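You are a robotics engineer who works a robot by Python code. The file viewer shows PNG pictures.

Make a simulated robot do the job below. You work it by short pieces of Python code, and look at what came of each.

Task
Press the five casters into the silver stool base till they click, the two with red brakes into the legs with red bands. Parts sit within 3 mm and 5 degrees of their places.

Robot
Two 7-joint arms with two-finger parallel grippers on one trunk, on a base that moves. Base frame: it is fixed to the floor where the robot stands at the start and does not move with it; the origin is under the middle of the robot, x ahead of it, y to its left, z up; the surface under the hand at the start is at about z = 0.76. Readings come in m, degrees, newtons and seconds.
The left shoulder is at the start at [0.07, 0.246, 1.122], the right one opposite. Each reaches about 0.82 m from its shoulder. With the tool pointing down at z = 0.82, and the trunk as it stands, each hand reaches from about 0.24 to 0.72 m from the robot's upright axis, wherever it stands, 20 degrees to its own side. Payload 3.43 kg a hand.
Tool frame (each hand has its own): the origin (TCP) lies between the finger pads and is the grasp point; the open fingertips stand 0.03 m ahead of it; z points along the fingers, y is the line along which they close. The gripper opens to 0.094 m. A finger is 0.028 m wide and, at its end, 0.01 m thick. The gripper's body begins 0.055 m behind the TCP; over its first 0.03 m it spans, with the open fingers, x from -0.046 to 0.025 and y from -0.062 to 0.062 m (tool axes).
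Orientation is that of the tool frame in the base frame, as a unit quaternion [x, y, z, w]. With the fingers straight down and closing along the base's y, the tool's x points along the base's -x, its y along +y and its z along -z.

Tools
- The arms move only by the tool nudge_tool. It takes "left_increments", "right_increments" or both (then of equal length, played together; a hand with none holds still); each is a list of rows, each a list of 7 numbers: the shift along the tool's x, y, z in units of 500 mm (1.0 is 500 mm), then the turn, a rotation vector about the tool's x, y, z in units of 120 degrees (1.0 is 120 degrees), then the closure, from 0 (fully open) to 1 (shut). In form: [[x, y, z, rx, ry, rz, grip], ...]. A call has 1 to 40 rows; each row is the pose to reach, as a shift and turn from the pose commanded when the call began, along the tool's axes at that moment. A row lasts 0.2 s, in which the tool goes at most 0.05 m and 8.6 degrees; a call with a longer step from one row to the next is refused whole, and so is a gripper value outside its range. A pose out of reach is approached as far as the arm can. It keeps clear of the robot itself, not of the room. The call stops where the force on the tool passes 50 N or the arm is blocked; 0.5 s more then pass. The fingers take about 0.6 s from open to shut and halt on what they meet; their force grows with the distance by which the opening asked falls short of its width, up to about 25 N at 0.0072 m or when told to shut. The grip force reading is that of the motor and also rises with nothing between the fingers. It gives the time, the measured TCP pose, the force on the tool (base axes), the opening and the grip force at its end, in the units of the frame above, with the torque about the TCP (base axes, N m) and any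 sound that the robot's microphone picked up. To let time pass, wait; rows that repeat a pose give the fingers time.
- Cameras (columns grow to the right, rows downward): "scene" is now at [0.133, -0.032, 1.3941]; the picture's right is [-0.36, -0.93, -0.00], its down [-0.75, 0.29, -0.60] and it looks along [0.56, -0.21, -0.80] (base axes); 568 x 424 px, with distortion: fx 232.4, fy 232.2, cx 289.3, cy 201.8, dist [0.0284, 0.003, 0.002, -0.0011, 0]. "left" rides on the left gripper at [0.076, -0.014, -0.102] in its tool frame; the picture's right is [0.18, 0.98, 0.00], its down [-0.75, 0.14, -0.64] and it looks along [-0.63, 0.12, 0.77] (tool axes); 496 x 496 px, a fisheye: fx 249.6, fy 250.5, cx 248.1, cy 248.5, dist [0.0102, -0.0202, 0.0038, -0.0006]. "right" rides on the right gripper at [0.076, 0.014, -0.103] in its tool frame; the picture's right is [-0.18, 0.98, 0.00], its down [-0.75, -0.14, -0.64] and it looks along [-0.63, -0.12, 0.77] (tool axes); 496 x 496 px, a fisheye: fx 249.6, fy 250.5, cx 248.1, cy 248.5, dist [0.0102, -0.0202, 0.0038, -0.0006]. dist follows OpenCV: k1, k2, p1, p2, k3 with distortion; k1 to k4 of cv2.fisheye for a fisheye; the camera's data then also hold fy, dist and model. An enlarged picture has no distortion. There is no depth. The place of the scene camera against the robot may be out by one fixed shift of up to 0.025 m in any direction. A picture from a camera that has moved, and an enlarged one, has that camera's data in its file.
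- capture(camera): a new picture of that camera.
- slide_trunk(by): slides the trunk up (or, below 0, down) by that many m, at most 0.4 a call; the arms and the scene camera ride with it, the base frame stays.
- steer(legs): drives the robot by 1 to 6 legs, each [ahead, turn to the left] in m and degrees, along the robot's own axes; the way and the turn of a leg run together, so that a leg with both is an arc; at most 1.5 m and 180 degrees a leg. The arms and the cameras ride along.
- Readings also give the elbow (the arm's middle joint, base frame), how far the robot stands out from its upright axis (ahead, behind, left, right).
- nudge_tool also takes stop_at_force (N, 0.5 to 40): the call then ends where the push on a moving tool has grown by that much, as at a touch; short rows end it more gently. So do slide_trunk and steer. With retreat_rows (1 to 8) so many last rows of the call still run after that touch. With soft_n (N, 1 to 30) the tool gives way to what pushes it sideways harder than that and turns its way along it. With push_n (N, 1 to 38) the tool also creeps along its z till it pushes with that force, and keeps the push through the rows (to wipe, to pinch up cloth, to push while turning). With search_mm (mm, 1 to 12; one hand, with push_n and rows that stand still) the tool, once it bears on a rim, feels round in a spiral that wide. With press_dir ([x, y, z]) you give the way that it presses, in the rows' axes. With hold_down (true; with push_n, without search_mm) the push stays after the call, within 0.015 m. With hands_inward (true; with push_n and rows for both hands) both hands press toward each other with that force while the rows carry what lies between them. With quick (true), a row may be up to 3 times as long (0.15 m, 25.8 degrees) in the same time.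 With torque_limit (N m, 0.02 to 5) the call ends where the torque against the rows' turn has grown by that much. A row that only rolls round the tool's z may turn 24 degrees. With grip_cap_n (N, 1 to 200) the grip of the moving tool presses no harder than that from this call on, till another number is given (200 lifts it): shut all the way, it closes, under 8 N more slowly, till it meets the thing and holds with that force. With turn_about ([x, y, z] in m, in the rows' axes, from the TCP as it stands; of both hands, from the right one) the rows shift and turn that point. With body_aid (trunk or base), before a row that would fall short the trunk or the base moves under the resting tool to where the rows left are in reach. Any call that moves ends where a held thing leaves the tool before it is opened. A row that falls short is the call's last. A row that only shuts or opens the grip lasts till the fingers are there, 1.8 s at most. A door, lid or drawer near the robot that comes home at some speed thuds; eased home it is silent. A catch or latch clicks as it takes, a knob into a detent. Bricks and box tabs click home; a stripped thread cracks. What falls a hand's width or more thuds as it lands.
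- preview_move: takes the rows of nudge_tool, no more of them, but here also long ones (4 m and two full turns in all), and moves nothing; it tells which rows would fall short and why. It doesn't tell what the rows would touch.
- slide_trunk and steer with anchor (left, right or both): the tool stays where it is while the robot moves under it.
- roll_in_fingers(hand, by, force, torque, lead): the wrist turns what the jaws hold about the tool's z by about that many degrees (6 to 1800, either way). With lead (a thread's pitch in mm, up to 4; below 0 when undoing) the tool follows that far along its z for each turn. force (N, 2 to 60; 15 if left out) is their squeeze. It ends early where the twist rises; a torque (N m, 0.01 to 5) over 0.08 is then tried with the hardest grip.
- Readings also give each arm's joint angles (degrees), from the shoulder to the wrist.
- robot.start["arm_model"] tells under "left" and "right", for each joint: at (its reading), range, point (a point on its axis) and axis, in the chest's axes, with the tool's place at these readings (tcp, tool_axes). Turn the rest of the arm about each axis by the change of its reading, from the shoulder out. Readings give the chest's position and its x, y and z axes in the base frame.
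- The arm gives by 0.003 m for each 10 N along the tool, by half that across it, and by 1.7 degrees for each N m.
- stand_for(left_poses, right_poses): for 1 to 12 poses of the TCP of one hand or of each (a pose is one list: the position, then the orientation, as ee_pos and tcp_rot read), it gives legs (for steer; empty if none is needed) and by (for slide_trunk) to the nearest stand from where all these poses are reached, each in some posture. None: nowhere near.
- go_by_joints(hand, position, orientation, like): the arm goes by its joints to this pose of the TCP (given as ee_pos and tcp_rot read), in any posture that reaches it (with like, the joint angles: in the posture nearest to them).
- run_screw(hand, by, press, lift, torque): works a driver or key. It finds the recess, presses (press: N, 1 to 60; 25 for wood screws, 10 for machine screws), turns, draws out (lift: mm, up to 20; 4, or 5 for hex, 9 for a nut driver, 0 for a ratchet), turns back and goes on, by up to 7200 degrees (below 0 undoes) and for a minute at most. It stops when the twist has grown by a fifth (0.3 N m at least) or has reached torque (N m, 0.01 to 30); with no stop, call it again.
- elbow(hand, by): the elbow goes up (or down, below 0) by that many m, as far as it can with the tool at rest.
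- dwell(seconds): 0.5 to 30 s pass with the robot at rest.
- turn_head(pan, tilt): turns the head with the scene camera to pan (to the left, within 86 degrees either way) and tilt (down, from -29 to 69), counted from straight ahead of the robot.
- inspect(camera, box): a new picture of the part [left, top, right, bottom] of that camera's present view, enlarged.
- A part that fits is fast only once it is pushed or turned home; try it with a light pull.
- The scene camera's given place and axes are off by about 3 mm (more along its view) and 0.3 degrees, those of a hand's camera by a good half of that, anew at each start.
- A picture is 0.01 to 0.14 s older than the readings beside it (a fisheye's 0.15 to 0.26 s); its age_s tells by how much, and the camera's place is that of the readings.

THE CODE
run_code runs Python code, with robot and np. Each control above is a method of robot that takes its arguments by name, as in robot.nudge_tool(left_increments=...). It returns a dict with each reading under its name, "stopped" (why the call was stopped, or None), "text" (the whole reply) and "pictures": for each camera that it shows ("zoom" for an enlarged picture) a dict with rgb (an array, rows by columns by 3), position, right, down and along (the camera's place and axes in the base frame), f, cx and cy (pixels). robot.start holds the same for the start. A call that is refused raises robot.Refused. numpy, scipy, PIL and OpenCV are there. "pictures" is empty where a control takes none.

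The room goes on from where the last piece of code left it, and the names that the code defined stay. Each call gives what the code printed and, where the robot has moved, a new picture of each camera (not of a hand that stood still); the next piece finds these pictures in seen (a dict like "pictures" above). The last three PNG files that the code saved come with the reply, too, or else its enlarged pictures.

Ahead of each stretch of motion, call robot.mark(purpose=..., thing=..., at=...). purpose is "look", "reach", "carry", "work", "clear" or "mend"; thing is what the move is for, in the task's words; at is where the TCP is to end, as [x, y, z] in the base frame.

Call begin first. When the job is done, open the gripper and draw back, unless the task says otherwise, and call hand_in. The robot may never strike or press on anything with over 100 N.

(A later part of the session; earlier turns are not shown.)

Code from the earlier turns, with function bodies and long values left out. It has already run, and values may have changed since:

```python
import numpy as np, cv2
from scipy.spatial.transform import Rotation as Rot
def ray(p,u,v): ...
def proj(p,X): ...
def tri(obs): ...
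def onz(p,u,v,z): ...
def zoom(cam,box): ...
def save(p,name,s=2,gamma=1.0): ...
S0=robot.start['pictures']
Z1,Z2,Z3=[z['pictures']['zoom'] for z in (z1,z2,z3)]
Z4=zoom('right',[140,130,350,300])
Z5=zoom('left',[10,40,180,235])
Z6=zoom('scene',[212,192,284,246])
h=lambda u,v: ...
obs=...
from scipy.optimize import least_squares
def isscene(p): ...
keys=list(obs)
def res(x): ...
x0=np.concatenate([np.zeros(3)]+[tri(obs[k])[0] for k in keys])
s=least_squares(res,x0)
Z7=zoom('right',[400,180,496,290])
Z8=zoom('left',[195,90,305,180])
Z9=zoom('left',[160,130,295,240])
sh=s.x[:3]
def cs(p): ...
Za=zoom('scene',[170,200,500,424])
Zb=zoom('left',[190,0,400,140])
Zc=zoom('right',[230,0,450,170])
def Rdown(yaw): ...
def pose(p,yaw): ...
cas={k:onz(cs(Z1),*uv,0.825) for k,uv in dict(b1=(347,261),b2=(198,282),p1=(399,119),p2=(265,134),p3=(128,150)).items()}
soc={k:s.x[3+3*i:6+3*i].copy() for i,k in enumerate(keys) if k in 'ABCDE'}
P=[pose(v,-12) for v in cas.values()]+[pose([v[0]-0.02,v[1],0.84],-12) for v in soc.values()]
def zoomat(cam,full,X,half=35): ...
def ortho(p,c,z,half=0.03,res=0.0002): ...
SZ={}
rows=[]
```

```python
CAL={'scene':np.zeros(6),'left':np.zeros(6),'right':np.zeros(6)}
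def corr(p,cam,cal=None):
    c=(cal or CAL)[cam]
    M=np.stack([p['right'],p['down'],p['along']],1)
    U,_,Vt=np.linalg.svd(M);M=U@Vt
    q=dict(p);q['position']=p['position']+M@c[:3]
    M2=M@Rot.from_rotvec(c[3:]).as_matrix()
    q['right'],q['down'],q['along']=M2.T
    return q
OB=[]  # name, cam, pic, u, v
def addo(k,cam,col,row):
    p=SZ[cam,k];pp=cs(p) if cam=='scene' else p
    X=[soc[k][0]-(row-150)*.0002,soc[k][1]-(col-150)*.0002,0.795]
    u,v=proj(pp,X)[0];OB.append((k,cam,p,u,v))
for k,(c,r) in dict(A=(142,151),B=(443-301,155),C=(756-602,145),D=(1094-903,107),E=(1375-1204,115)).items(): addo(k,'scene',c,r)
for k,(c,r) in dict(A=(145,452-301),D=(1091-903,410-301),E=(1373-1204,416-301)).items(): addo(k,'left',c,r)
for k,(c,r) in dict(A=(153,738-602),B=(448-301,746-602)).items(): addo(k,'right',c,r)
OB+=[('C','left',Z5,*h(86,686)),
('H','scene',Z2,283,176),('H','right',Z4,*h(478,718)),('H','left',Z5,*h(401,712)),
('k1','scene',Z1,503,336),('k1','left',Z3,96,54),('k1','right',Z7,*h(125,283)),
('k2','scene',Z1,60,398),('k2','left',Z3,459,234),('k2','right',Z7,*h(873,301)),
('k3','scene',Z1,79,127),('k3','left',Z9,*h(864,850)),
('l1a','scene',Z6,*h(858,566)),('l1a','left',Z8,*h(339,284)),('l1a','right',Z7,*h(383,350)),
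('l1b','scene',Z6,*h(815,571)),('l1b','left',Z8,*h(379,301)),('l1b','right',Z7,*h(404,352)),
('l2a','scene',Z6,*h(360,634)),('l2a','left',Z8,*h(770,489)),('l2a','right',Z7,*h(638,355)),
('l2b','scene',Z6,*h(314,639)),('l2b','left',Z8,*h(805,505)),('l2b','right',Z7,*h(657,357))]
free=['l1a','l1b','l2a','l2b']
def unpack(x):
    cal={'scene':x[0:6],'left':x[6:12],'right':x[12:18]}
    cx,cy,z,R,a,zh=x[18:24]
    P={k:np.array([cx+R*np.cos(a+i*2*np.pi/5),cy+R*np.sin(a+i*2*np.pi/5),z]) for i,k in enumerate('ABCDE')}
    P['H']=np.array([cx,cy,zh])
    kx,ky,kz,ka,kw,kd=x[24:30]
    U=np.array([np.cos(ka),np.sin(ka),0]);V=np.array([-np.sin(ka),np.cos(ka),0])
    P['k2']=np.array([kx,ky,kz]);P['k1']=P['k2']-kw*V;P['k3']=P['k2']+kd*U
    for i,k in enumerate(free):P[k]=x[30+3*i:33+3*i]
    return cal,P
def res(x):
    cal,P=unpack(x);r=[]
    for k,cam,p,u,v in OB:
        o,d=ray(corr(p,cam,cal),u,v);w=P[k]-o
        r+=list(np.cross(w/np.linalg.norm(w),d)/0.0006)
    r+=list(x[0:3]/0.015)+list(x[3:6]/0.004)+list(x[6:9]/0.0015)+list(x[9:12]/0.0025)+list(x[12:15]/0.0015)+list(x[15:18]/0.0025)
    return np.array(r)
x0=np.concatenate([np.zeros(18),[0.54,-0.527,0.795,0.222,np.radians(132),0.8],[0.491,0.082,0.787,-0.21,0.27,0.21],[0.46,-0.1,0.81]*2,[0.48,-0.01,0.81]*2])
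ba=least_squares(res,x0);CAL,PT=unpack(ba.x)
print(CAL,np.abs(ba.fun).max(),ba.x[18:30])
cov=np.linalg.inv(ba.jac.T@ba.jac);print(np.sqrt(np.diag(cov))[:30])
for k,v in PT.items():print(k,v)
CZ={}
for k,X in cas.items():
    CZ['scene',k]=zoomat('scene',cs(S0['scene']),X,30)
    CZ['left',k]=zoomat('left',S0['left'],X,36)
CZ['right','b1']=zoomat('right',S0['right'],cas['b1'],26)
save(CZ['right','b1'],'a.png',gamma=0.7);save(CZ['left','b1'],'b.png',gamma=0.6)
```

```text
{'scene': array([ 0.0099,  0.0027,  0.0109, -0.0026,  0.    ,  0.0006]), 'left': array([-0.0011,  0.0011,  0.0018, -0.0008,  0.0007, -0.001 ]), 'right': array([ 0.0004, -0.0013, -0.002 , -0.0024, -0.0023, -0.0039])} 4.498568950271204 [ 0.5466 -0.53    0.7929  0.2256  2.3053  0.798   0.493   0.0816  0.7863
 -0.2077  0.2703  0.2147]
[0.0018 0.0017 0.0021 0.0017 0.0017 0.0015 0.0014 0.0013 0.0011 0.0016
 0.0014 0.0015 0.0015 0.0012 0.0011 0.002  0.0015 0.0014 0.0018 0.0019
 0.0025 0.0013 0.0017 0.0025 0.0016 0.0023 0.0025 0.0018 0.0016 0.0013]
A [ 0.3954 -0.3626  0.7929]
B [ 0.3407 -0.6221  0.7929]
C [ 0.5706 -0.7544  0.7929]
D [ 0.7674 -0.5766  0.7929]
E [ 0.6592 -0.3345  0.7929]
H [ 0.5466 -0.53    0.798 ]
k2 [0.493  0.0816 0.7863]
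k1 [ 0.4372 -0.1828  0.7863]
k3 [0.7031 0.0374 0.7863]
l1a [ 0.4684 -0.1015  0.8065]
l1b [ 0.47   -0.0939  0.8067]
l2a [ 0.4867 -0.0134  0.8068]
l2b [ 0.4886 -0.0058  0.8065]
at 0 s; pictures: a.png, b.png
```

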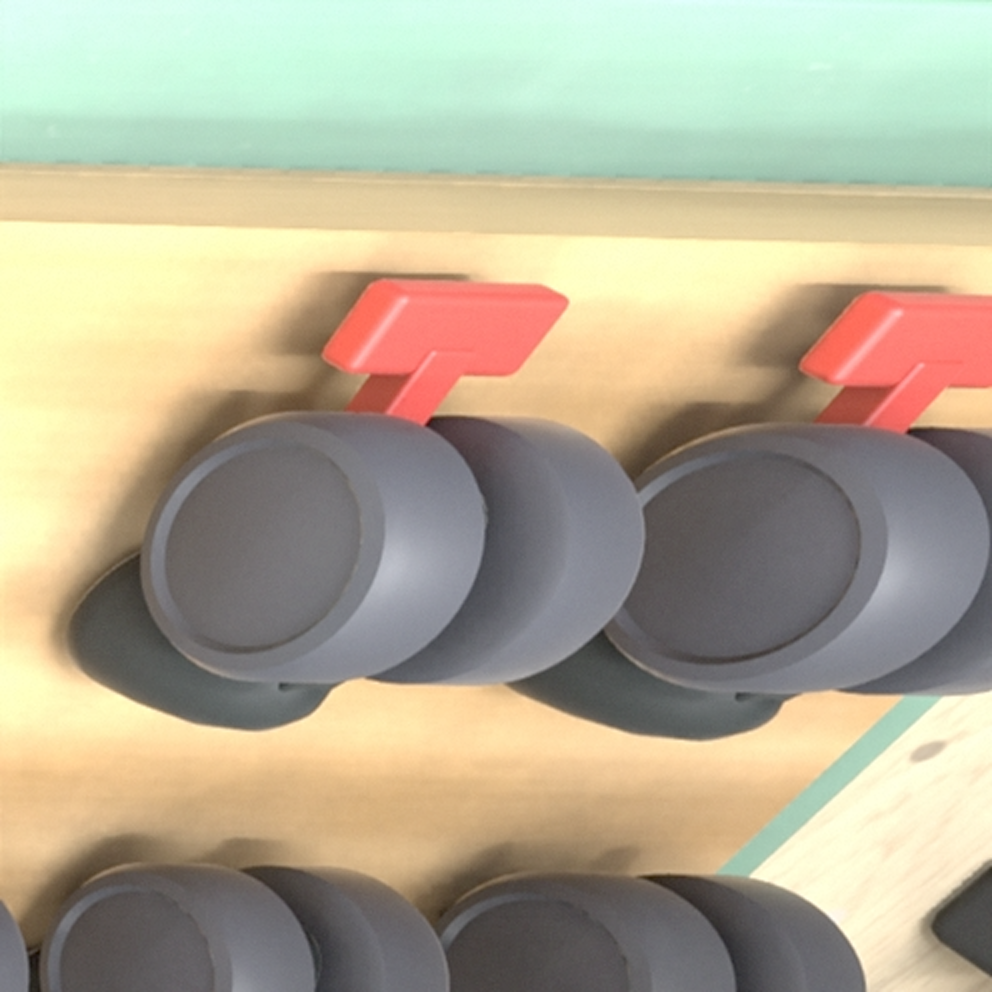

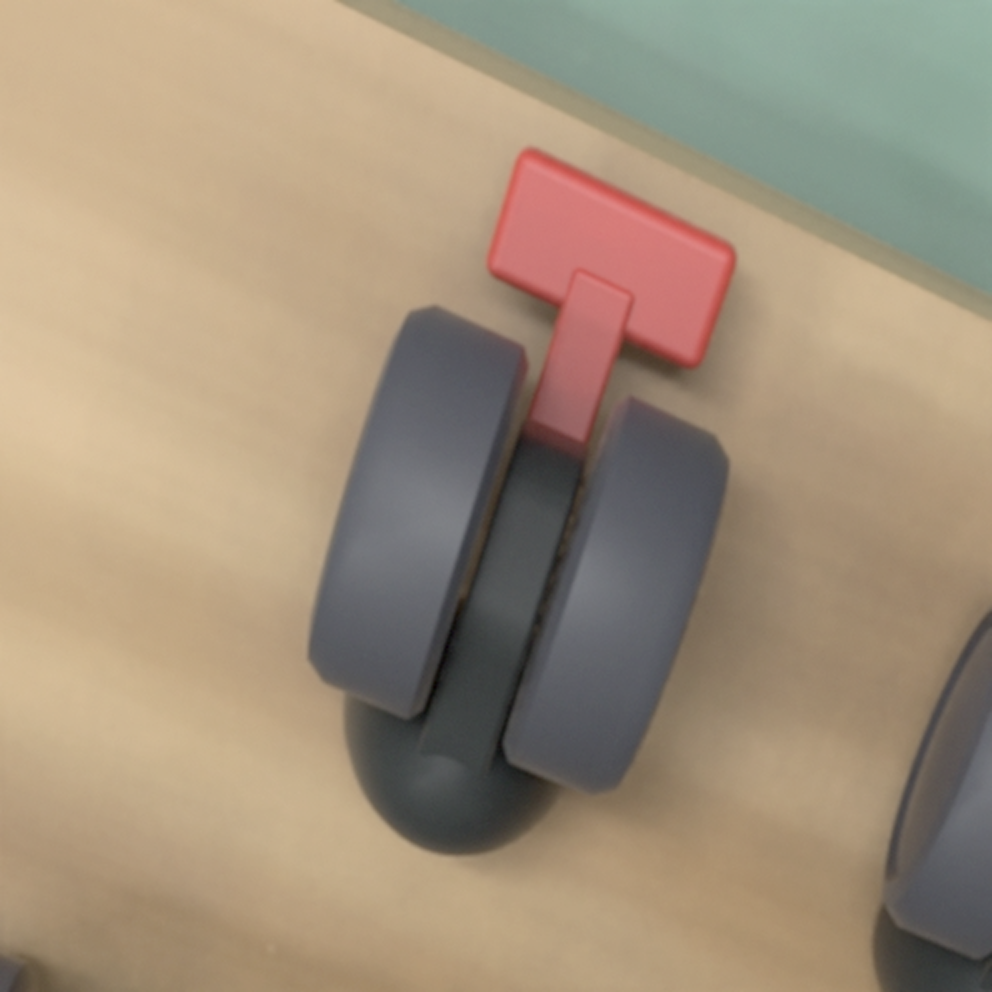

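```python
th=np.linspace(0,2*np.pi,72,endpoint=False)
def parts(g):
    R,w0,w1,c1,c2,c3,tr,r0,z0,r1,z1,r2,z2,rr=g
    out={}
    for sgn,n in((-1,'m'),(1,'p')):
        out[n]=np.vstack([np.stack([r*np.cos(th),np.full(72,sgn*w),r*np.sin(th)],1) for r,w in((R-c1,w0),(R-.0002,w0+.001),(R,(w0+w1)/2),(R-.0002,w1-c2),(R-c3,w1))])
    out['h']=np.vstack([np.stack([tr+r*np.cos(th),r*np.sin(th),np.full(72,z)],1) for r,z in((r0,z0),(r1,z1),(r2,z2))])
    out['r']=np.stack([rr*np.cos(th),np.full(72,-w1),rr*np.sin(th)],1)
    return out
def hulld(uv,pts):
    idx=cv2.convexHull(uv.astype(np.float32),returnPoints=False).ravel()
    a=uv[idx];b=np.roll(a,-1,0);e=b-a;n=np.stack([e[:,1],-e[:,0]],1);n/=np.linalg.norm(n,axis=1)[:,None]+1e-12
    if ((a.mean(0)-a[0])@n[0])>0:n=-n
    return (pts@n.T-(a*n).sum(1)).max(1)
H2=lambda L:np.array([h(*q) for q in L])
pl,pr,ps=corr(CZ['left','b1'],'left'),corr(CZ['right','b1'],'right'),corr(Z6,'scene')
SIL=[(pl,'m',H2([(435,305),(412,313),(385,380),(350,480),(322,580),(308,656),(325,685),(370,703),(410,717),(425,703),(455,610),(490,490),(526,362),(522,347),(480,323)])),
(pl,'p',H2([(630,397),(618,408),(585,500),(545,620),(504,745),(510,762),(550,780),(597,793),(622,784),(660,700),(700,580),(730,462),(716,435),(675,413)])),
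(pl,'h',H2([(344,715),(352,770),(385,828),(420,849),(455,856),(500,845),(535,818),(555,790)])),
(pr,'m',H2([(141,565),(155,505),(200,452),(250,420),(300,411),(380,414),(440,437),(475,480),(485,525),(470,585),(420,648),(360,679),(280,683),(220,675),(175,645),(150,610)])),
(pr,'r',H2([(165,570),(185,505),(235,460),(285,445),(335,462),(361,520),(345,585),(300,632),(245,650),(195,632)])),
(pr,'p',H2([(500,418),(560,424),(620,465),(644,535),(630,595),(575,655),(500,683),(420,684)])),
(pr,'h',H2([(138,553),(95,582),(69,630),(85,672),(130,700),(190,722),(255,731),(300,718),(328,692)])),
(ps,'p',H2([(686,255),(671,270),(672,350),(685,440),(700,505),(722,522),(785,514),(795,503),(788,420),(775,320),(765,258),(752,246)])),
(ps,'m',H2([(840,234),(831,248),(840,350),(858,485),(872,501),(940,491),(955,470),(948,380),(935,290),(922,238),(903,227)])),
(ps,'h',H2([(733,243),(760,205),(800,188),(840,200),(868,228)]))]
g0=np.array([.025,.006,.023,.002,.003,.003,.018,.015,-.03,.013,-.01,.009,.005,.019])
def res(x):
    P=parts(x[4:]);M=Rot.from_euler('z',x[3]).as_matrix();r=[]
    for p,n,pts in SIL: r+=list(hulld(proj(p,P[n]@M.T+x[:3]),pts))
    return np.concatenate([r,(x[4:]-g0)/0.005])
f=least_squares(res,np.concatenate([[.503,-.105,.82,-.21],g0]),x_scale=0.001)
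print(f.x[:3],np.degrees(f.x[3]),f.x[4:],np.std(f.fun))
G=f.x[4:]
def overlay(p,c,M,g=None,extra=None):
    im=(255*(p['rgb']/255.)**0.65).astype(np.uint8);im=cv2.resize(im,None,fx=2,fy=2,interpolation=cv2.INTER_CUBIC)
    for n,P in parts(G if g is None else g).items():
        uv=(proj(p,P@M.T+c)+.5)*2-.5
        cv2.polylines(im,[(cv2.convexHull(uv.astype(np.float32))*16).astype(np.int32)],True,(0,255,0),1,cv2.LINE_AA,4)
    return im
Mz=lambda d:Rot.from_euler('z',d,degrees=True).as_matrix()
for p,n in((pl,'a'),(pr,'b'),(ps,'c')): save(overlay(p,f.x[:3],Mz(np.degrees(f.x[3]))),n+'.png',1)
```

```text
[ 0.5024 -0.1047  0.8204] -12.255878394779279 [ 0.025   0.0064  0.0233  0.0021  0.0025  0.0024  0.031   0.0186 -0.0278
  0.013  -0.01    0.0123  0.0002  0.0187] 1.208932477261826
at 0 s; pictures: a.png, b.png, c.png
```

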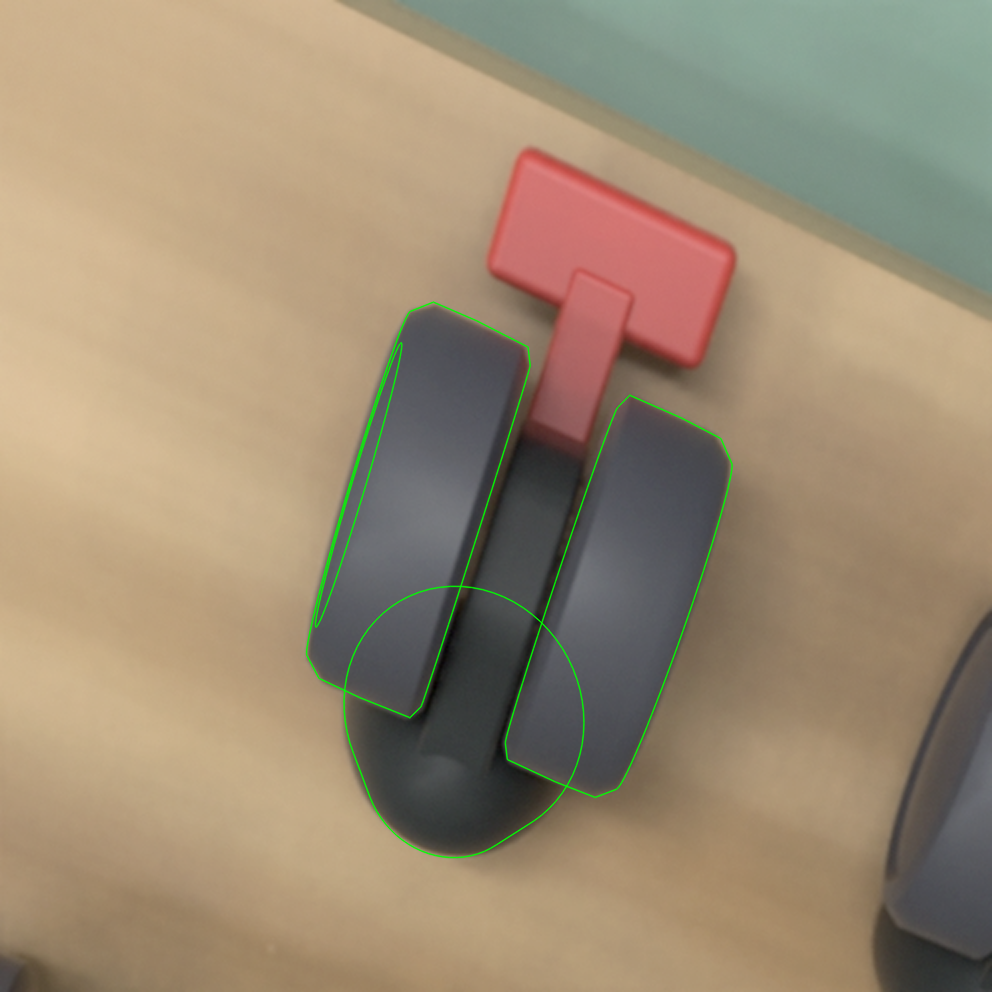

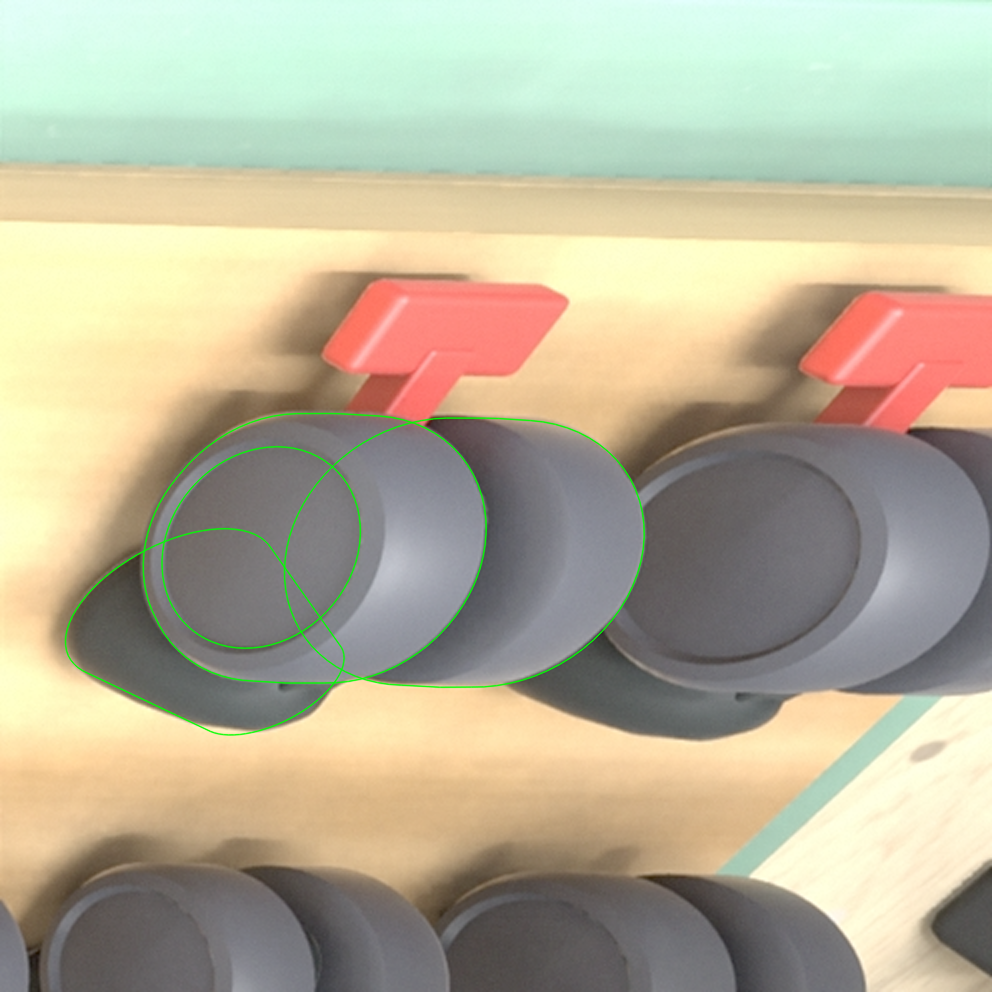

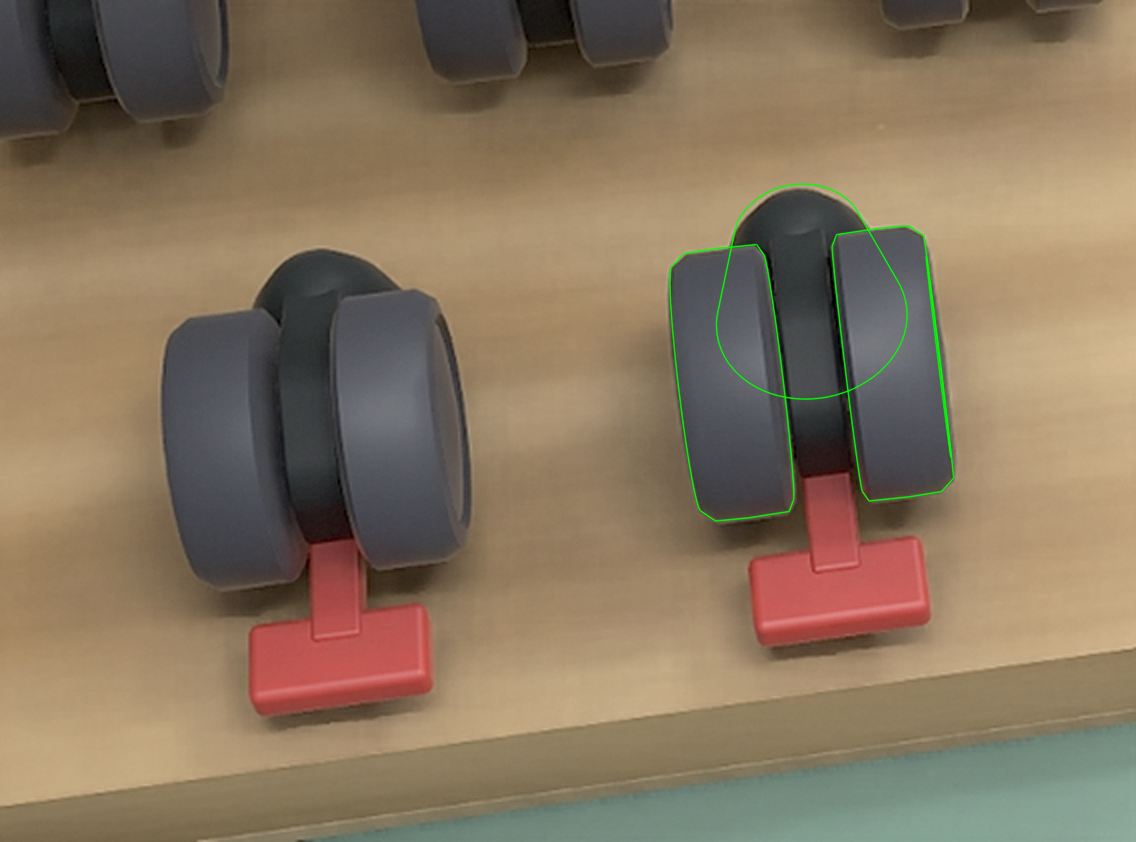

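```python
from scipy.spatial.transform import Slerp
from scipy.interpolate import BSpline
ST=dict(robot.start)
GR={'left':0.0,'right':0.0}
def upd(r,show=True):
    ST.update({k:v for k,v in r.items() if k!='pictures'})
    if show: print(r['text'])
    return r
def cur(hand): return np.array(ST[hand+'_ee_pos'],float),Rot.from_quat(ST[hand+'_tcp_rot'])
def curve(pts):
    pts=np.array(pts,float);k=min(2,len(pts)-1)
    t=np.concatenate([np.zeros(k),np.linspace(0,1,len(pts)-k+1),np.ones(k)])
    c=BSpline(t,pts,k)(np.linspace(0,1,400))
    L=np.concatenate([[0],np.cumsum(np.linalg.norm(np.diff(c,axis=0),axis=1))])
    return c,L
def ease(n):
    t=(np.arange(n)+.5)/n;v=np.minimum(1,np.minimum(t,1-t)/0.3);v=np.sin(v*np.pi/2)
    return np.cumsum(v)/v.sum()
def plan(hand,via,R1=None,grip=None,n=None,step=0.035,rspan=(0,1),gspan=(0,1)):
    p0,R0=cur(hand);R1=R0 if R1 is None else R1
    c,L=curve([p0]+list(via));rv=(R0.inv()*R1).as_rotvec()
    if n is None: n=int(max(2,np.ceil(1.3*L[-1]/step),np.ceil(1.3*np.degrees(np.linalg.norm(rv))/7/(rspan[1]-rspan[0]))))
    g0=GR[hand];g1=g0 if grip is None else grip
    rows=[]
    for s_ in ease(n):
        p=np.array([np.interp(s_*L[-1],L,c[:,i]) for i in range(3)])
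        a=np.clip((s_-rspan[0])/(rspan[1]-rspan[0]),0,1);b=np.clip((s_-gspan[0])/(gspan[1]-gspan[0]),0,1)
        rows.append([float(v) for v in list(R0.inv().apply(p-p0)/0.5)+list(np.degrees(rv*a)/120)+[np.clip(g0+(g1-g0)*b,0,1)]])
    return rows
def go(right=None,left=None,show=True,**kw):
    if right is not None: kw['right_increments']=right
    if left is not None: kw['left_increments']=left
    r=robot.nudge_tool(**kw)
    if right is not None: GR['right']=right[-1][6]
    if left is not None: GR['left']=left[-1][6]
    return upd(r,show)
YAW=-12.0
U=Mz(YAW)[:,0];V=Mz(YAW)[:,1];Zv=np.array([0,0,1.])
cb1=f.x[:3].copy()
RL=Rot.from_euler('z',-70,degrees=True)*Rot.from_euler('y',-28,degrees=True)*Rot.from_quat([0,1,0,0])
pL=np.array([0.47,0.15,1.02])
def campose(cam,p,R):
    p0,R0=np.array(robot.start[cam+'_ee_pos']),Rot.from_quat(robot.start[cam+'_tcp_rot']);T=R*R0.inv()
    q=dict(S0[cam]);q['position']=p+T.apply(q['position']-p0)
    for a in('right','down','along'):q[a]=T.apply(q[a])
    return q
q=campose('left',pL,RL);print(q['position'])
for k in 'ABCDE':print(k,proj(q,PT[k]))
print(proj(q,cb1+0.03*U))
rl=plan('left',[pL],RL,n=16)
rr=plan('right',[cb1+0.009*U+[0,0,0.15],cb1+0.009*U+[0,0,0.085]],Rdown(YAW),grip=0.22,n=16)
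print(robot.preview_move(left_increments=rl,right_increments=rr))
for uv in [(148,178),(90,380),(50,72),(0,110)]:
    o,d=ray(corr(S0['scene'],'scene'),*uv);t=(0.5-o@V)/(d@V);print(o+t*d)
```

```text
[0.4178 0.2551 1.0746]
A [[134.2988 217.069 ]]
B [[114.0082 243.0199]]
C [[166.9077 267.5762]]
D [[226.9155 268.9905]]
E [[228.2425 240.4218]]
[[215.8688 195.5912]]
{'stopped': None, 'text': 'every row is in reach', 'every row is in reach': '', 'pictures': {}}
[1.0247 0.2934 0.6021]
[0.323  0.4425 0.5974]
[0.9606 0.307  1.0801]
[0.7647 0.3486 1.0948]
at 0 s; pictures: scene
```

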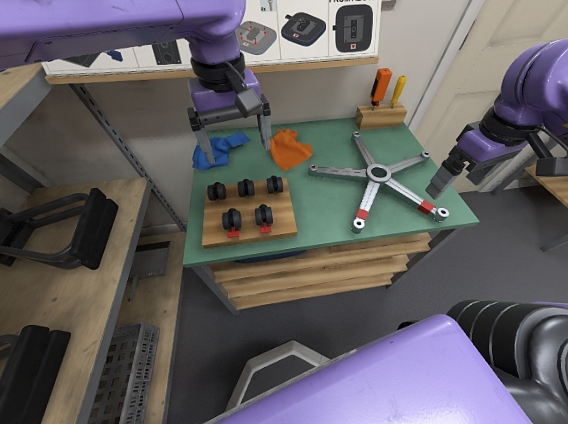

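```python
AM=robot.start['arm_model']
def fk(hand,qd,chest=None):
    m=AM[hand];R=np.eye(3);t=np.zeros(3);pts=[];axs=[]
    for i in range(7):
        p=R@np.array(m['point'][i])+t;a=R@np.array(m['axis'][i]);pts.append(p);axs.append(a)
        Q=Rot.from_rotvec(a/np.linalg.norm(a)*np.radians(qd[i]-m['at'][i])).as_matrix()
        R=Q@R;t=Q@(t-p)+p
    tcp=R@np.array(m['tcp'])+t;Rt=R@np.array(m['tool_axes']).T
    c,Mc=chest if chest else (np.array(ST['chest position']),np.array(ST['chest axes']).T)
    return Mc@tcp+c,Mc@Rt,np.array(pts)@Mc.T+c,np.array(axs)@Mc.T
def ikstep(hand,q,p,R,chest=None,it=30):
    q=np.array(q,float);rg=np.array(AM[hand]['range'])
    for _ in range(it):
        t,Rt,P,A=fk(hand,q,chest)
        e=np.concatenate([p-t,0.3*(R*Rot.from_matrix(Rt).inv()).as_rotvec()])
        if np.linalg.norm(e)<1e-5:break
        J=np.vstack([np.cross(A,t-P).T,0.3*A.T])
        q=np.clip(q+np.degrees(J.T@np.linalg.solve(J@J.T+1e-4*np.eye(6),e)),rg[:,0],rg[:,1])
    return q,np.linalg.norm(e)
def simrows(hand,rows,every=3):
    p0,R0=cur(hand);q=ST[hand+'_joint angles']
    for i,r in enumerate(rows):
        q,e=ikstep(hand,q,p0+R0.apply(np.array(r[:3])*.5),R0*Rot.from_rotvec(np.radians(np.array(r[3:6])*120)))
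        if i%every==0 or i==len(rows)-1:print(i,q.round(),round(e,4),fk(hand,q)[2][3])
for pL,yw,tl in(([0.47,0.15,1.02],-70,28),([0.54,0.13,1.05],-70,25)):
    RL=Rot.from_euler('z',yw,degrees=True)*Rot.from_euler('y',-tl,degrees=True)*Rot.from_quat([0,1,0,0])
    rl=plan('left',[pL],RL,n=16);simrows('left',rl)
    q=campose('left',np.array(pL),RL);print(q['position'],[proj(q,PT[k]).round() for k in 'ABCDE'],proj(q,cb1+0.03*U))
simrows('right',rr)
```

```text
0 [144. -10.  47.  69.   9. -95.  76.] 0.0 [0.2515 0.1729 1.3383]
3 [147.  -0.  48.  84.  -2. -81.  61.] 0.0 [0.2452 0.2225 1.3538]
6 [148.  15.  47. 100. -17. -68.  42.] 0.0 [0.2402 0.2965 1.353 ]
9 [146.  30.  46. 111. -30. -60.  23.] 0.0 [0.2336 0.3733 1.3263]
12 [142.  47.  45. 117. -38. -59.   2.] 0.0 [0.2183 0.4422 1.2772]
15 [139.  54.  46. 118. -39. -60.  -9.] 0.0 [0.2072 0.4682 1.2498]
[0.4178 0.2551 1.0746] [array([[134., 217.]]), array([[114., 243.]]), array([[167., 268.]]), array([[227., 269.]]), array([[228., 240.]])] [[215.8688 195.5912]]
0 [144. -10.  47.  68.   9. -95.  76.] 0.0 [0.2521 0.1723 1.3376]
3 [145.  -2.  48.  79.  -1. -85.  61.] 0.0 [0.2528 0.2146 1.347 ]
6 [144.  11.  48.  90. -14. -74.  41.] 0.0 [0.2568 0.2785 1.3433]
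9 [140.  24.  49.  96. -24. -68.  21.] 0.0 [0.2602 0.3432 1.32  ]
12 [135.  36.  52.  99. -29. -68.  -0.] 0.0 [0.259  0.3985 1.2824]
15 [131.  42.  54.  98. -30. -69. -11.] 0.0 [0.2568 0.4192 1.2625]
[0.4888 0.2322 1.1106] [array([[112., 206.]]), array([[ 97., 238.]]), array([[151., 267.]]), array([[211., 267.]]), array([[208., 231.]])] [[185.5957 173.1102]]
0 [ 108.  109.   96.  126.  -23. -145.   77.] 0.0 [ 0.0065 -0.5309  1.105 ]
3 [ 107.   98.   92.  128.  -29. -135.   84.] 0.0 [ 0.0581 -0.5382  1.1192]
6 [ 104.   79.   88.  126.  -38. -122.   94.] 0.0 [ 0.1505 -0.5266  1.1418]
9 [ 100.   59.   86.  116.  -46. -113.  102.] 0.0 [ 0.2425 -0.4804  1.1518]
12 [  95.   40.   85.  102.  -53. -106.  106.] 0.0 [ 0.3099 -0.4119  1.1419]
15 [  91.   34.   84.   96.  -58. -102.  106.] 0.0 [ 0.3267 -0.3856  1.1246]
at 0 s; pictures: none, as the robot has not moved
```

```python
pL=np.array([0.52,0.125,1.10]);RL=Rot.from_euler('z',-68,degrees=True)*Rot.from_euler('y',-18,degrees=True)*Rot.from_quat([0,1,0,0])
rl=plan('left',[pL],RL,n=16);simrows('left',rl,20)
q=campose('left',pL,RL);print(q['position'],[proj(q,PT[k]).round() for k in 'ABCDE'],proj(q,cb1+0.03*U))
tg=cb1+0.009*U+[0,0,0.075]
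rr=plan('right',[tg+[0,0,0.09],tg],Rdown(YAW),grip=0.22,n=16)
robot.mark(purpose='reach',thing='caster with red brake',at=[float(a) for a in cb1+0.009*U])
r=go(right=rr,left=rl);print(tg)
```

```text
0 [144. -10.  47.  68.   9. -95.  76.] 0.0 [0.252  0.172  1.3376]
15 [138.  37.  54.  97. -24. -81.  -1.] 0.0 [0.2467 0.4018 1.2928]
[0.4684 0.2177 1.174 ] [array([[117., 213.]]), array([[ 96., 248.]]), array([[148., 281.]]), array([[208., 280.]]), array([[208., 241.]])] [[194.9525 177.016 ]]
time_s: 3.8
left_ee_pos: [0.5209, 0.1252, 1.0995]
left_tcp_rot: [0.553, 0.819, -0.088, 0.128]
left_force: [0.3, -0.2, -0.4]
left_torque: [-0.03, 0.0, 0.0]
left_width: 0.094
left_grip_force: 0.1
left_joint angles: [138.5, 36.8, 53.8, 96.3, -23.0, -80.7, -1.5]
left_elbow: [0.2463, 0.4018, 1.2959]
right_ee_pos: [0.5104, -0.1053, 0.8968]
right_tcp_rot: [0.106, 0.994, 0.001, -0.001]
right_force: [-0.4, 0.1, 0.1]
right_torque: [-0.02, 0.03, 0.01]
right_width: 0.0736
right_grip_force: 0.0
right_joint angles: [89.6, 34.2, 84.9, 95.9, -59.0, -102.2, 105.6]
right_elbow: [0.3282, -0.3847, 1.1187]
left joints allow a turn about the tool's z of: [230.0, -230.0]
right joints allow a turn about the tool's z of: [130.0, -300.0]
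trunk travel left (down, up): [-0.702, 0.138]
robot x, y, heading: [-0.003, 0.0014, 0.4]
stands out: [0.583, 0.272, 0.48, 0.452]
chest position: [0.0009, -0.0013, 1.1222]
chest axes: [[1.0, 0.0, -0.0003], [0.0, 1.0, 0.0001], [0.0003, -0.0001, 1.0]]
head pan, tilt: [-20.9, 53.3]
[ 0.5112 -0.1066  0.8954]
at 4 s; pictures: scene, right, left
```

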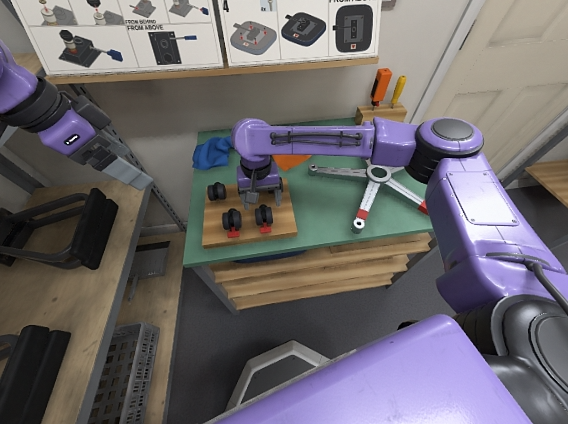

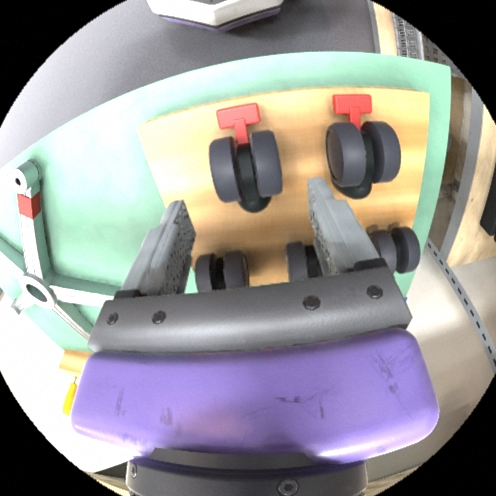

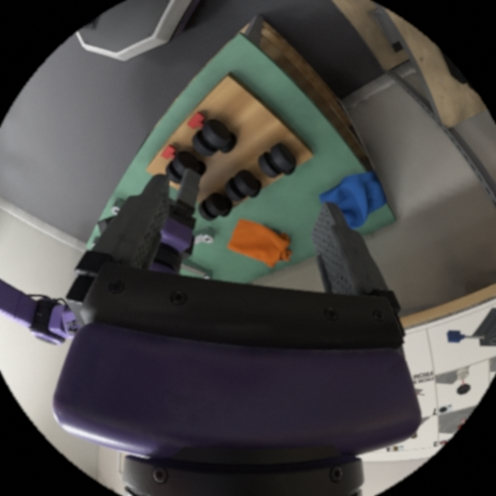

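```python
S1=dict(seen)
R1a=zoom('right',[180,90,310,220])
R1b=zoom('right',[305,80,435,210])
R1c=zoom('right',[0,150,60,210])
R1d=zoom('right',[110,95,170,155])
cb2=cb1+0.09*V
save(overlay(corr(R1a,'right'),cb1,Mz(YAW)),'a.png',1)
save(overlay(corr(R1b,'right'),cb2,Mz(YAW)),'b.png',1)
def oc(p,cam,X,half=0.03):
    im=ortho(corr(p,cam),X,X[2],half).copy();n=im.shape[0]//2;cv2.drawMarker(im,(n,n),(255,0,0),cv2.MARKER_CROSS,12,1);return im
save(np.hstack([oc(R1c,'right',PT['A']),oc(R1d,'right',PT['k1']),oc(R1b,'right',PT['k2'])]),'c.png',1)
```

```text
at 4 s; pictures: a.png, b.png, c.png
```

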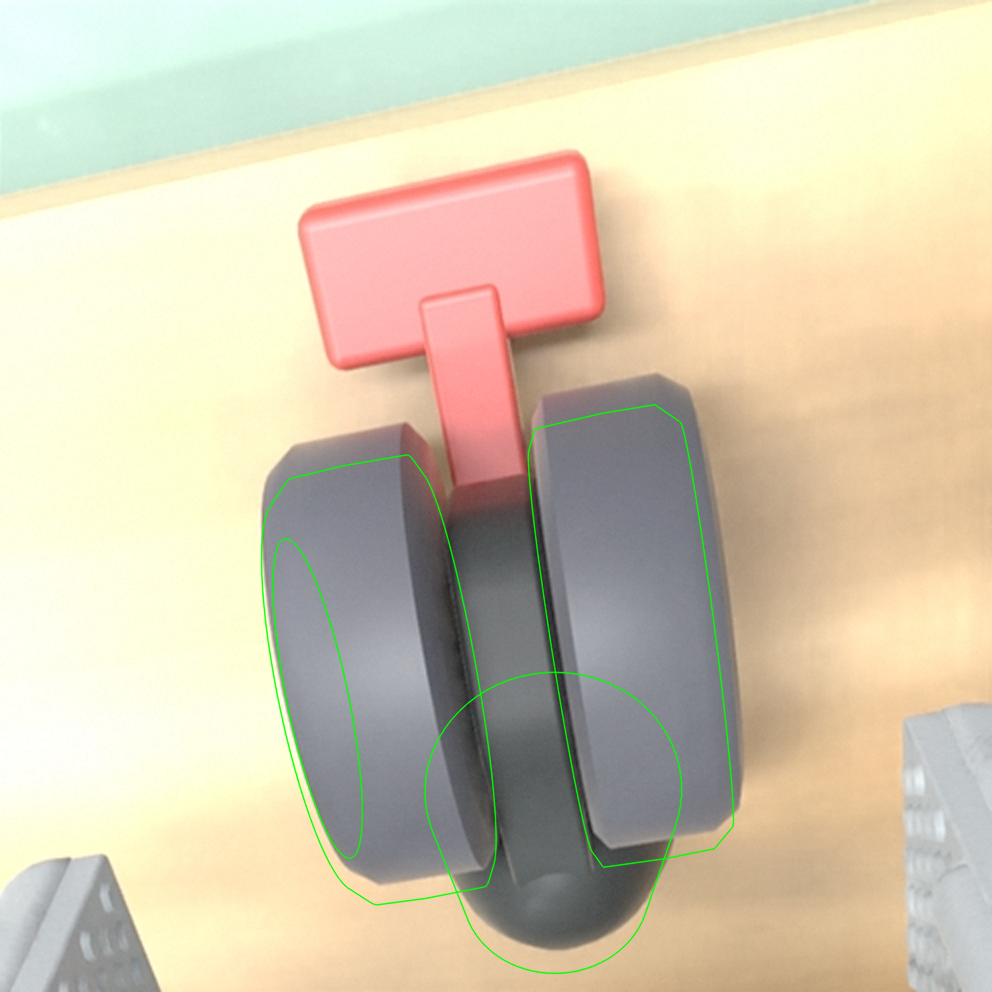

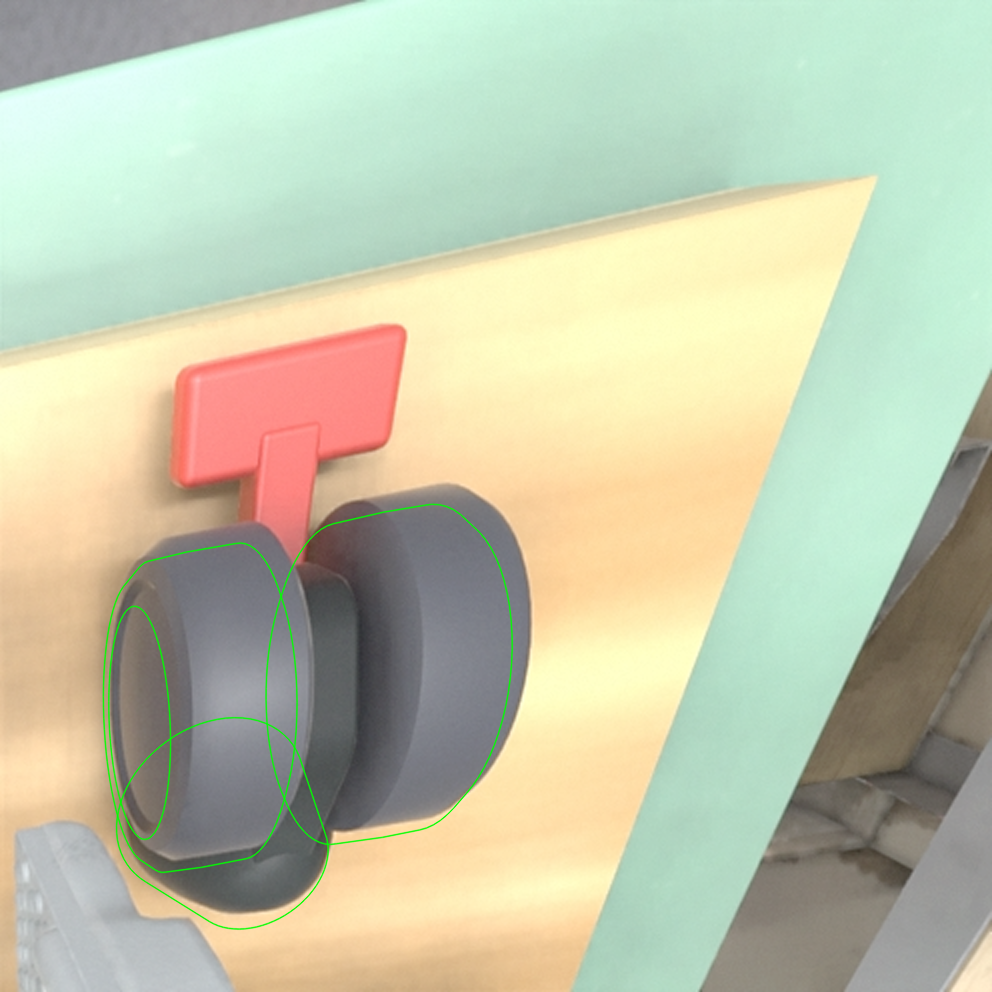

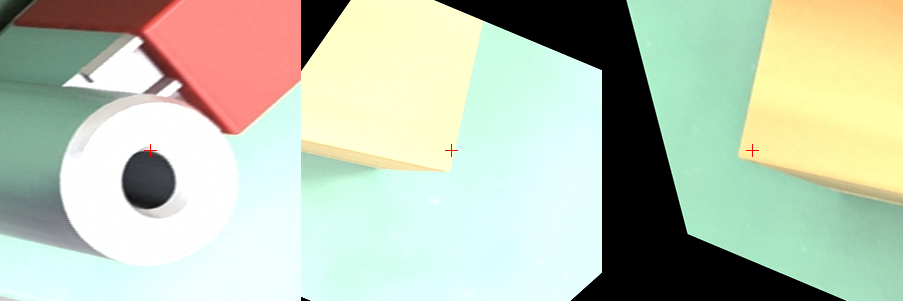

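```python
def camintool(p,st,hand):
    R=Rot.from_quat(st[hand+'_tcp_rot']);return R.inv().apply(p['position']-np.array(st[hand+'_ee_pos'])),R.inv().apply(p['right']),R.inv().apply(p['along'])
for hd in('right','left'):
    print(camintool(S0[hd],robot.start,hd));print(camintool(S1[hd],ST,hd))
def addoc(k,cam,p,X,col,row,n=150):
    u,v=proj(corr(p,cam),[X[0]-(row-n)*.0002,X[1]-(col-n)*.0002,X[2]])[0];OB.append((k,cam,p,u,v))
addoc('A','right',R1c,PT['A'],156,183)
addoc('k1','right',R1d,PT['k1'],451-301,171)
OB+=[('k2','right',R1b,*h(878,175)),('l1a','right',R1a,*h(420,298)),('l1b','right',R1a,*h(497,284)),('l2a','right',R1b,*h(262,433)),('l2b','right',R1b,*h(320,423))]
L1a=zoom('left',[200,50,260,110]);L1b=zoom('left',[280,125,340,185]);L1c=zoom('left',[180,210,240,270])
save(np.hstack([oc(L1a,'left',PT['k2']),oc(L1b,'left',PT['k3']),oc(L1c,'left',PT['E'])]),'c.png',1)
def shot(p): return tuple(np.round(p['position'],3))
SH={}
def corr2(p,cam,cal=None,sh=None):
    c=(cal or CAL)[cam]+(SH if sh is None else sh).get(shot(p),np.zeros(6))
    return corr(p,cam,{cam:c})
def runba(sp=0.0005,sr=0.001):
    global CAL,PT,SH,ba
    shots=sorted({shot(o[2]) for o in OB})
    def res(x):
        cal,P=unpack(x);sh={s_:x[42+6*i:48+6*i] for i,s_ in enumerate(shots)};r=[]
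        for k,cam,p,u,v in OB:
            o,d=ray(corr2(p,cam,cal,sh),u,v);w=P[k]-o
            r+=list(np.cross(w/np.linalg.norm(w),d)/0.0007)
        r+=list(x[0:3]/0.015)+list(x[3:6]/0.004)+list(x[6:9]/0.0018)+list(x[9:12]/0.003)+list(x[12:15]/0.0018)+list(x[15:18]/0.003)
        for v in sh.values(): r+=list(v[:3]/sp)+list(v[3:]/sr)
        return np.array(r)
    ba=least_squares(res,np.concatenate([ba.x[:42],np.zeros(6*len(shots))]),x_scale=0.001)
    CAL,PT=unpack(ba.x);SH={s_:ba.x[42+6*i:48+6*i] for i,s_ in enumerate(shots)}
    print(CAL,ba.x[18:30],2*ba.cost);print(SH)
    for k,v in PT.items():print(k,v)
    print([(o[0],o[1][0],round(float(np.linalg.norm(ba.fun[3*i:3*i+3])),1)) for i,o in enumerate(OB)])
CAL0,PT0=CAL,PT
runba()
```

```text
(array([ 0.0769,  0.013 , -0.1011]), array([-0.1861,  0.9825, -0.0017]), array([-0.6328, -0.1184,  0.7652]))
(array([ 0.0771,  0.0135, -0.1019]), array([-0.1852,  0.9827,  0.0015]), array([-0.6316, -0.1202,  0.766 ]))
(array([ 0.0773, -0.0131, -0.103 ]), array([ 0.1843,  0.9829, -0.0016]), array([-0.6291,  0.1191,  0.7683]))
(array([ 0.0773, -0.0146, -0.1036]), array([ 0.1847,  0.9828, -0.0017]), array([-0.6315,  0.12  ,  0.766 ]))
{'scene': array([ 0.0093,  0.0024,  0.0104, -0.0037, -0.0019, -0.0005]), 'left': array([ 0.0004,  0.0016,  0.001 ,  0.0005,  0.0028, -0.0012]), 'right': array([ 0.0008, -0.0006, -0.0005, -0.0018,  0.0047, -0.0066])} [ 0.5461 -0.5264  0.7941  0.2247  2.3082  0.7992  0.4916  0.0834  0.7882
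 -0.2062  0.2701  0.2138] 126.6413116914093
{(np.float64(0.133), np.float64(-0.032), np.float64(1.394)): array([ 0.    ,  0.    ,  0.    , -0.0002, -0.0001, -0.    ]), (np.float64(0.23), np.float64(-0.454), np.float64(1.144)): array([ 0.0003, -0.0004, -0.0006,  0.0002, -0.0013,  0.0017]), (np.float64(0.405), np.float64(-0.087), np.float64(1.219)): array([ 0.    ,  0.0001,  0.0001,  0.0001,  0.0003, -0.0001]), (np.float64(0.438), np.float64(-0.076), np.float64(0.999)): array([-0.0002,  0.0003,  0.0006, -0.0004,  0.0018, -0.0025])}
A [ 0.395  -0.3601  0.7941]
B [ 0.3412 -0.6187  0.7941]
C [ 0.5706 -0.7498  0.7941]
D [ 0.7661 -0.5722  0.7941]
E [ 0.6576 -0.3313  0.7941]
H [ 0.5461 -0.5264  0.7992]
k2 [0.4916 0.0834 0.7882]
k1 [ 0.4363 -0.181   0.7882]
k3 [0.7009 0.0396 0.7882]
l1a [ 0.4671 -0.0994  0.808 ]
l1b [ 0.4691 -0.0912  0.8076]
l2a [ 0.4855 -0.0116  0.8084]
l2b [ 0.4874 -0.0034  0.8083]
[('A', 's', 1.0), ('B', 's', 0.2), ('C', 's', 0.6), ('D', 's', 0.3), ('E', 's', 0.9), ('A', 'l', 1.3), ('D', 'l', 2.0), ('E', 'l', 2.3), ('A', 'r', 1.6), ('B', 'r', 1.6), ('C', 'l', 0.5), ('H', 's', 1.6), ('H', 'r', 1.8), ('H', 'l', 5.4), ('k1', 's', 1.5), ('k1', 'l', 2.4), ('k1', 'r', 0.5), ('k2', 's', 0.7), ('k2', 'l', 1.5), ('k2', 'r', 1.8), ('k3', 's', 0.3), ('k3', 'l', 1.8), ('l1a', 's', 0.1), ('l1a', 'l', 1.1), ('l1a', 'r', 0.1), ('l1b', 's', 1.1), ('l1b', 'l', 1.7), ('l1b', 'r', 1.4), ('l2a', 's', 0.2), ('l2a', 'l', 0.8), ('l2a', 'r', 1.8), ('l2b', 's', 0.2), ('l2b', 'l', 1.5), ('l2b', 'r', 0.8), ('A', 'r', 2.0), ('k1', 'r', 1.4), ('k2', 'r', 1.0), ('l1a', 'r', 0.6), ('l1b', 'r', 1.2), ('l2a', 'r', 0.6), ('l2b', 'r', 1.0)]
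at 4 s; pictures: c.png
```

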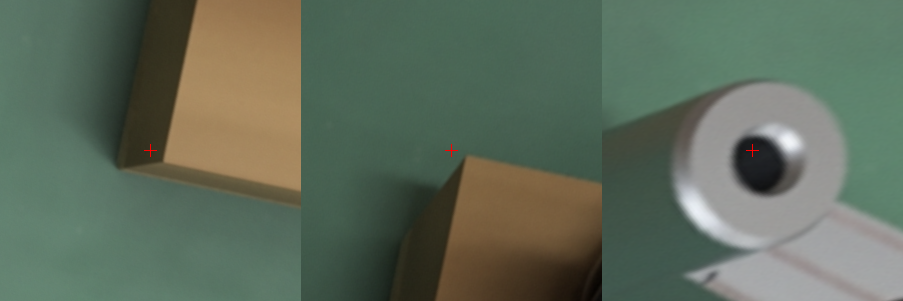

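```python
CAL1=CAL;CAL=CAL0
addoc('k2','left',L1a,PT0['k2'],163,161);addoc('k3','left',L1b,PT0['k3'],466-301,155);addoc('E','left',L1c,PT0['E'],769-602,159)
CAL=CAL1
OB=[o for o in OB if not(o[0]=='H' and o[1]=='left')]
runba()
SILb1=[(R1a,'m',H2([(405,423),(350,431),(294,446),(270,475),(261,540),(275,660),(305,785),(342,862),(380,884),(430,878),(482,866),(497,815),(485,690),(455,520),(430,452)])),
(R1a,'p',H2([(545,397),(600,383),(656,373),(688,392),(715,500),(735,640),(743,760),(738,808),(715,830),(660,840),(610,847),(592,828),(560,660),(535,490),(531,420)]))]
SILb2=[(R1b,'m',H2([(245,522),(200,530),(160,540),(125,580),(108,680),(115,780),(145,846),(175,860),(220,855),(265,843),(297,790),(314,690),(303,590),(275,537)])),
(R1b,'p',H2([(350,502),(400,490),(445,484),(490,508),(522,565),(531,630),(520,710),(485,780),(445,814),(395,825),(340,831)]))]
def fitc(sil,c0,cam='right',yaw0=YAW):
    P=parts(G)
    def res(x):
        M=Rot.from_euler('z',x[3]).as_matrix();r=[]
        for p,n,pts in sil: r+=list(hulld(proj(corr2(p,cam),P[n]@M.T+x[:3]),pts))
        return np.array(r)
    f=least_squares(res,np.concatenate([c0,[np.radians(yaw0)]]),x_scale=0.001)
    print(f.x[:3],np.degrees(f.x[3]),np.std(f.fun));return f.x[:3]
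c1=fitc(SILb1,cb1);c2=fitc(SILb2,cb2)
```

```text
{'scene': array([ 0.0105,  0.0027,  0.0102, -0.0033, -0.0021, -0.0002]), 'left': array([-0.    ,  0.0008,  0.0002,  0.0004,  0.002 , -0.001 ]), 'right': array([-0.0002, -0.0004, -0.0007, -0.0004,  0.0049, -0.0065])} [ 0.5454 -0.5271  0.7945  0.2247  2.3081  0.7989  0.4909  0.0825  0.7887
 -0.2063  0.2699  0.2142] 91.62135772145085
{(np.float64(0.133), np.float64(-0.032), np.float64(1.394)): array([ 0.    ,  0.    ,  0.    , -0.0002, -0.0001, -0.    ]), (np.float64(0.23), np.float64(-0.454), np.float64(1.144)): array([ 0.0004, -0.0003, -0.0006,  0.0003, -0.0012,  0.0019]), (np.float64(0.405), np.float64(-0.087), np.float64(1.219)): array([-0.    ,  0.0003, -0.    , -0.0002,  0.0002,  0.0001]), (np.float64(0.438), np.float64(-0.076), np.float64(0.999)): array([-0.0004,  0.0003,  0.0006, -0.0004,  0.0017, -0.0026]), (np.float64(0.468), np.float64(0.218), np.float64(1.174)): array([ 0.    , -0.0002,  0.    ,  0.0003,  0.    , -0.0002])}
A [ 0.3944 -0.3608  0.7945]
B [ 0.3406 -0.6193  0.7945]
C [ 0.5699 -0.7504  0.7945]
D [ 0.7654 -0.5728  0.7945]
E [ 0.6569 -0.332   0.7945]
H [ 0.5454 -0.5271  0.7989]
k2 [0.4909 0.0825 0.7887]
k1 [ 0.4356 -0.1817  0.7887]
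k3 [0.7005 0.0386 0.7887]
l1a [ 0.4664 -0.1002  0.8085]
l1b [ 0.4683 -0.0921  0.8081]
l2a [ 0.4847 -0.0125  0.8089]
l2b [ 0.4867 -0.0043  0.8088]
[('A', 's', 0.9), ('B', 's', 0.4), ('C', 's', 0.7), ('D', 's', 0.3), ('E', 's', 0.7), ('A', 'l', 0.7), ('D', 'l', 0.6), ('E', 'l', 1.2), ('A', 'r', 1.4), ('B', 'r', 1.5), ('C', 'l', 1.3), ('H', 's', 2.2), ('H', 'r', 1.2), ('k1', 's', 1.5), ('k1', 'l', 2.5), ('k1', 'r', 0.7), ('k2', 's', 0.6), ('k2', 'l', 1.7), ('k2', 'r', 1.9), ('k3', 's', 0.3), ('k3', 'l', 1.6), ('l1a', 's', 0.2), ('l1a', 'l', 0.9), ('l1a', 'r', 0.2), ('l1b', 's', 1.2), ('l1b', 'l', 1.8), ('l1b', 'r', 1.4), ('l2a', 's', 0.2), ('l2a', 'l', 0.9), ('l2a', 'r', 1.8), ('l2b', 's', 0.2), ('l2b', 'l', 1.4), ('l2b', 'r', 0.8), ('A', 'r', 2.3), ('k1', 'r', 1.3), ('k2', 'r', 0.9), ('l1a', 'r', 0.5), ('l1b', 'r', 1.2), ('l2a', 'r', 0.6), ('l2b', 'r', 0.9), ('k2', 'l', 0.4), ('k3', 'l', 0.8), ('E', 'l', 0.2)]
[ 0.5009 -0.1033  0.8217] -11.788529173961884 0.9838020082295821
[ 0.5192 -0.0157  0.8223] -11.90188188922151 0.7995818384301584
at 4 s; pictures: none, as the robot has not moved
```

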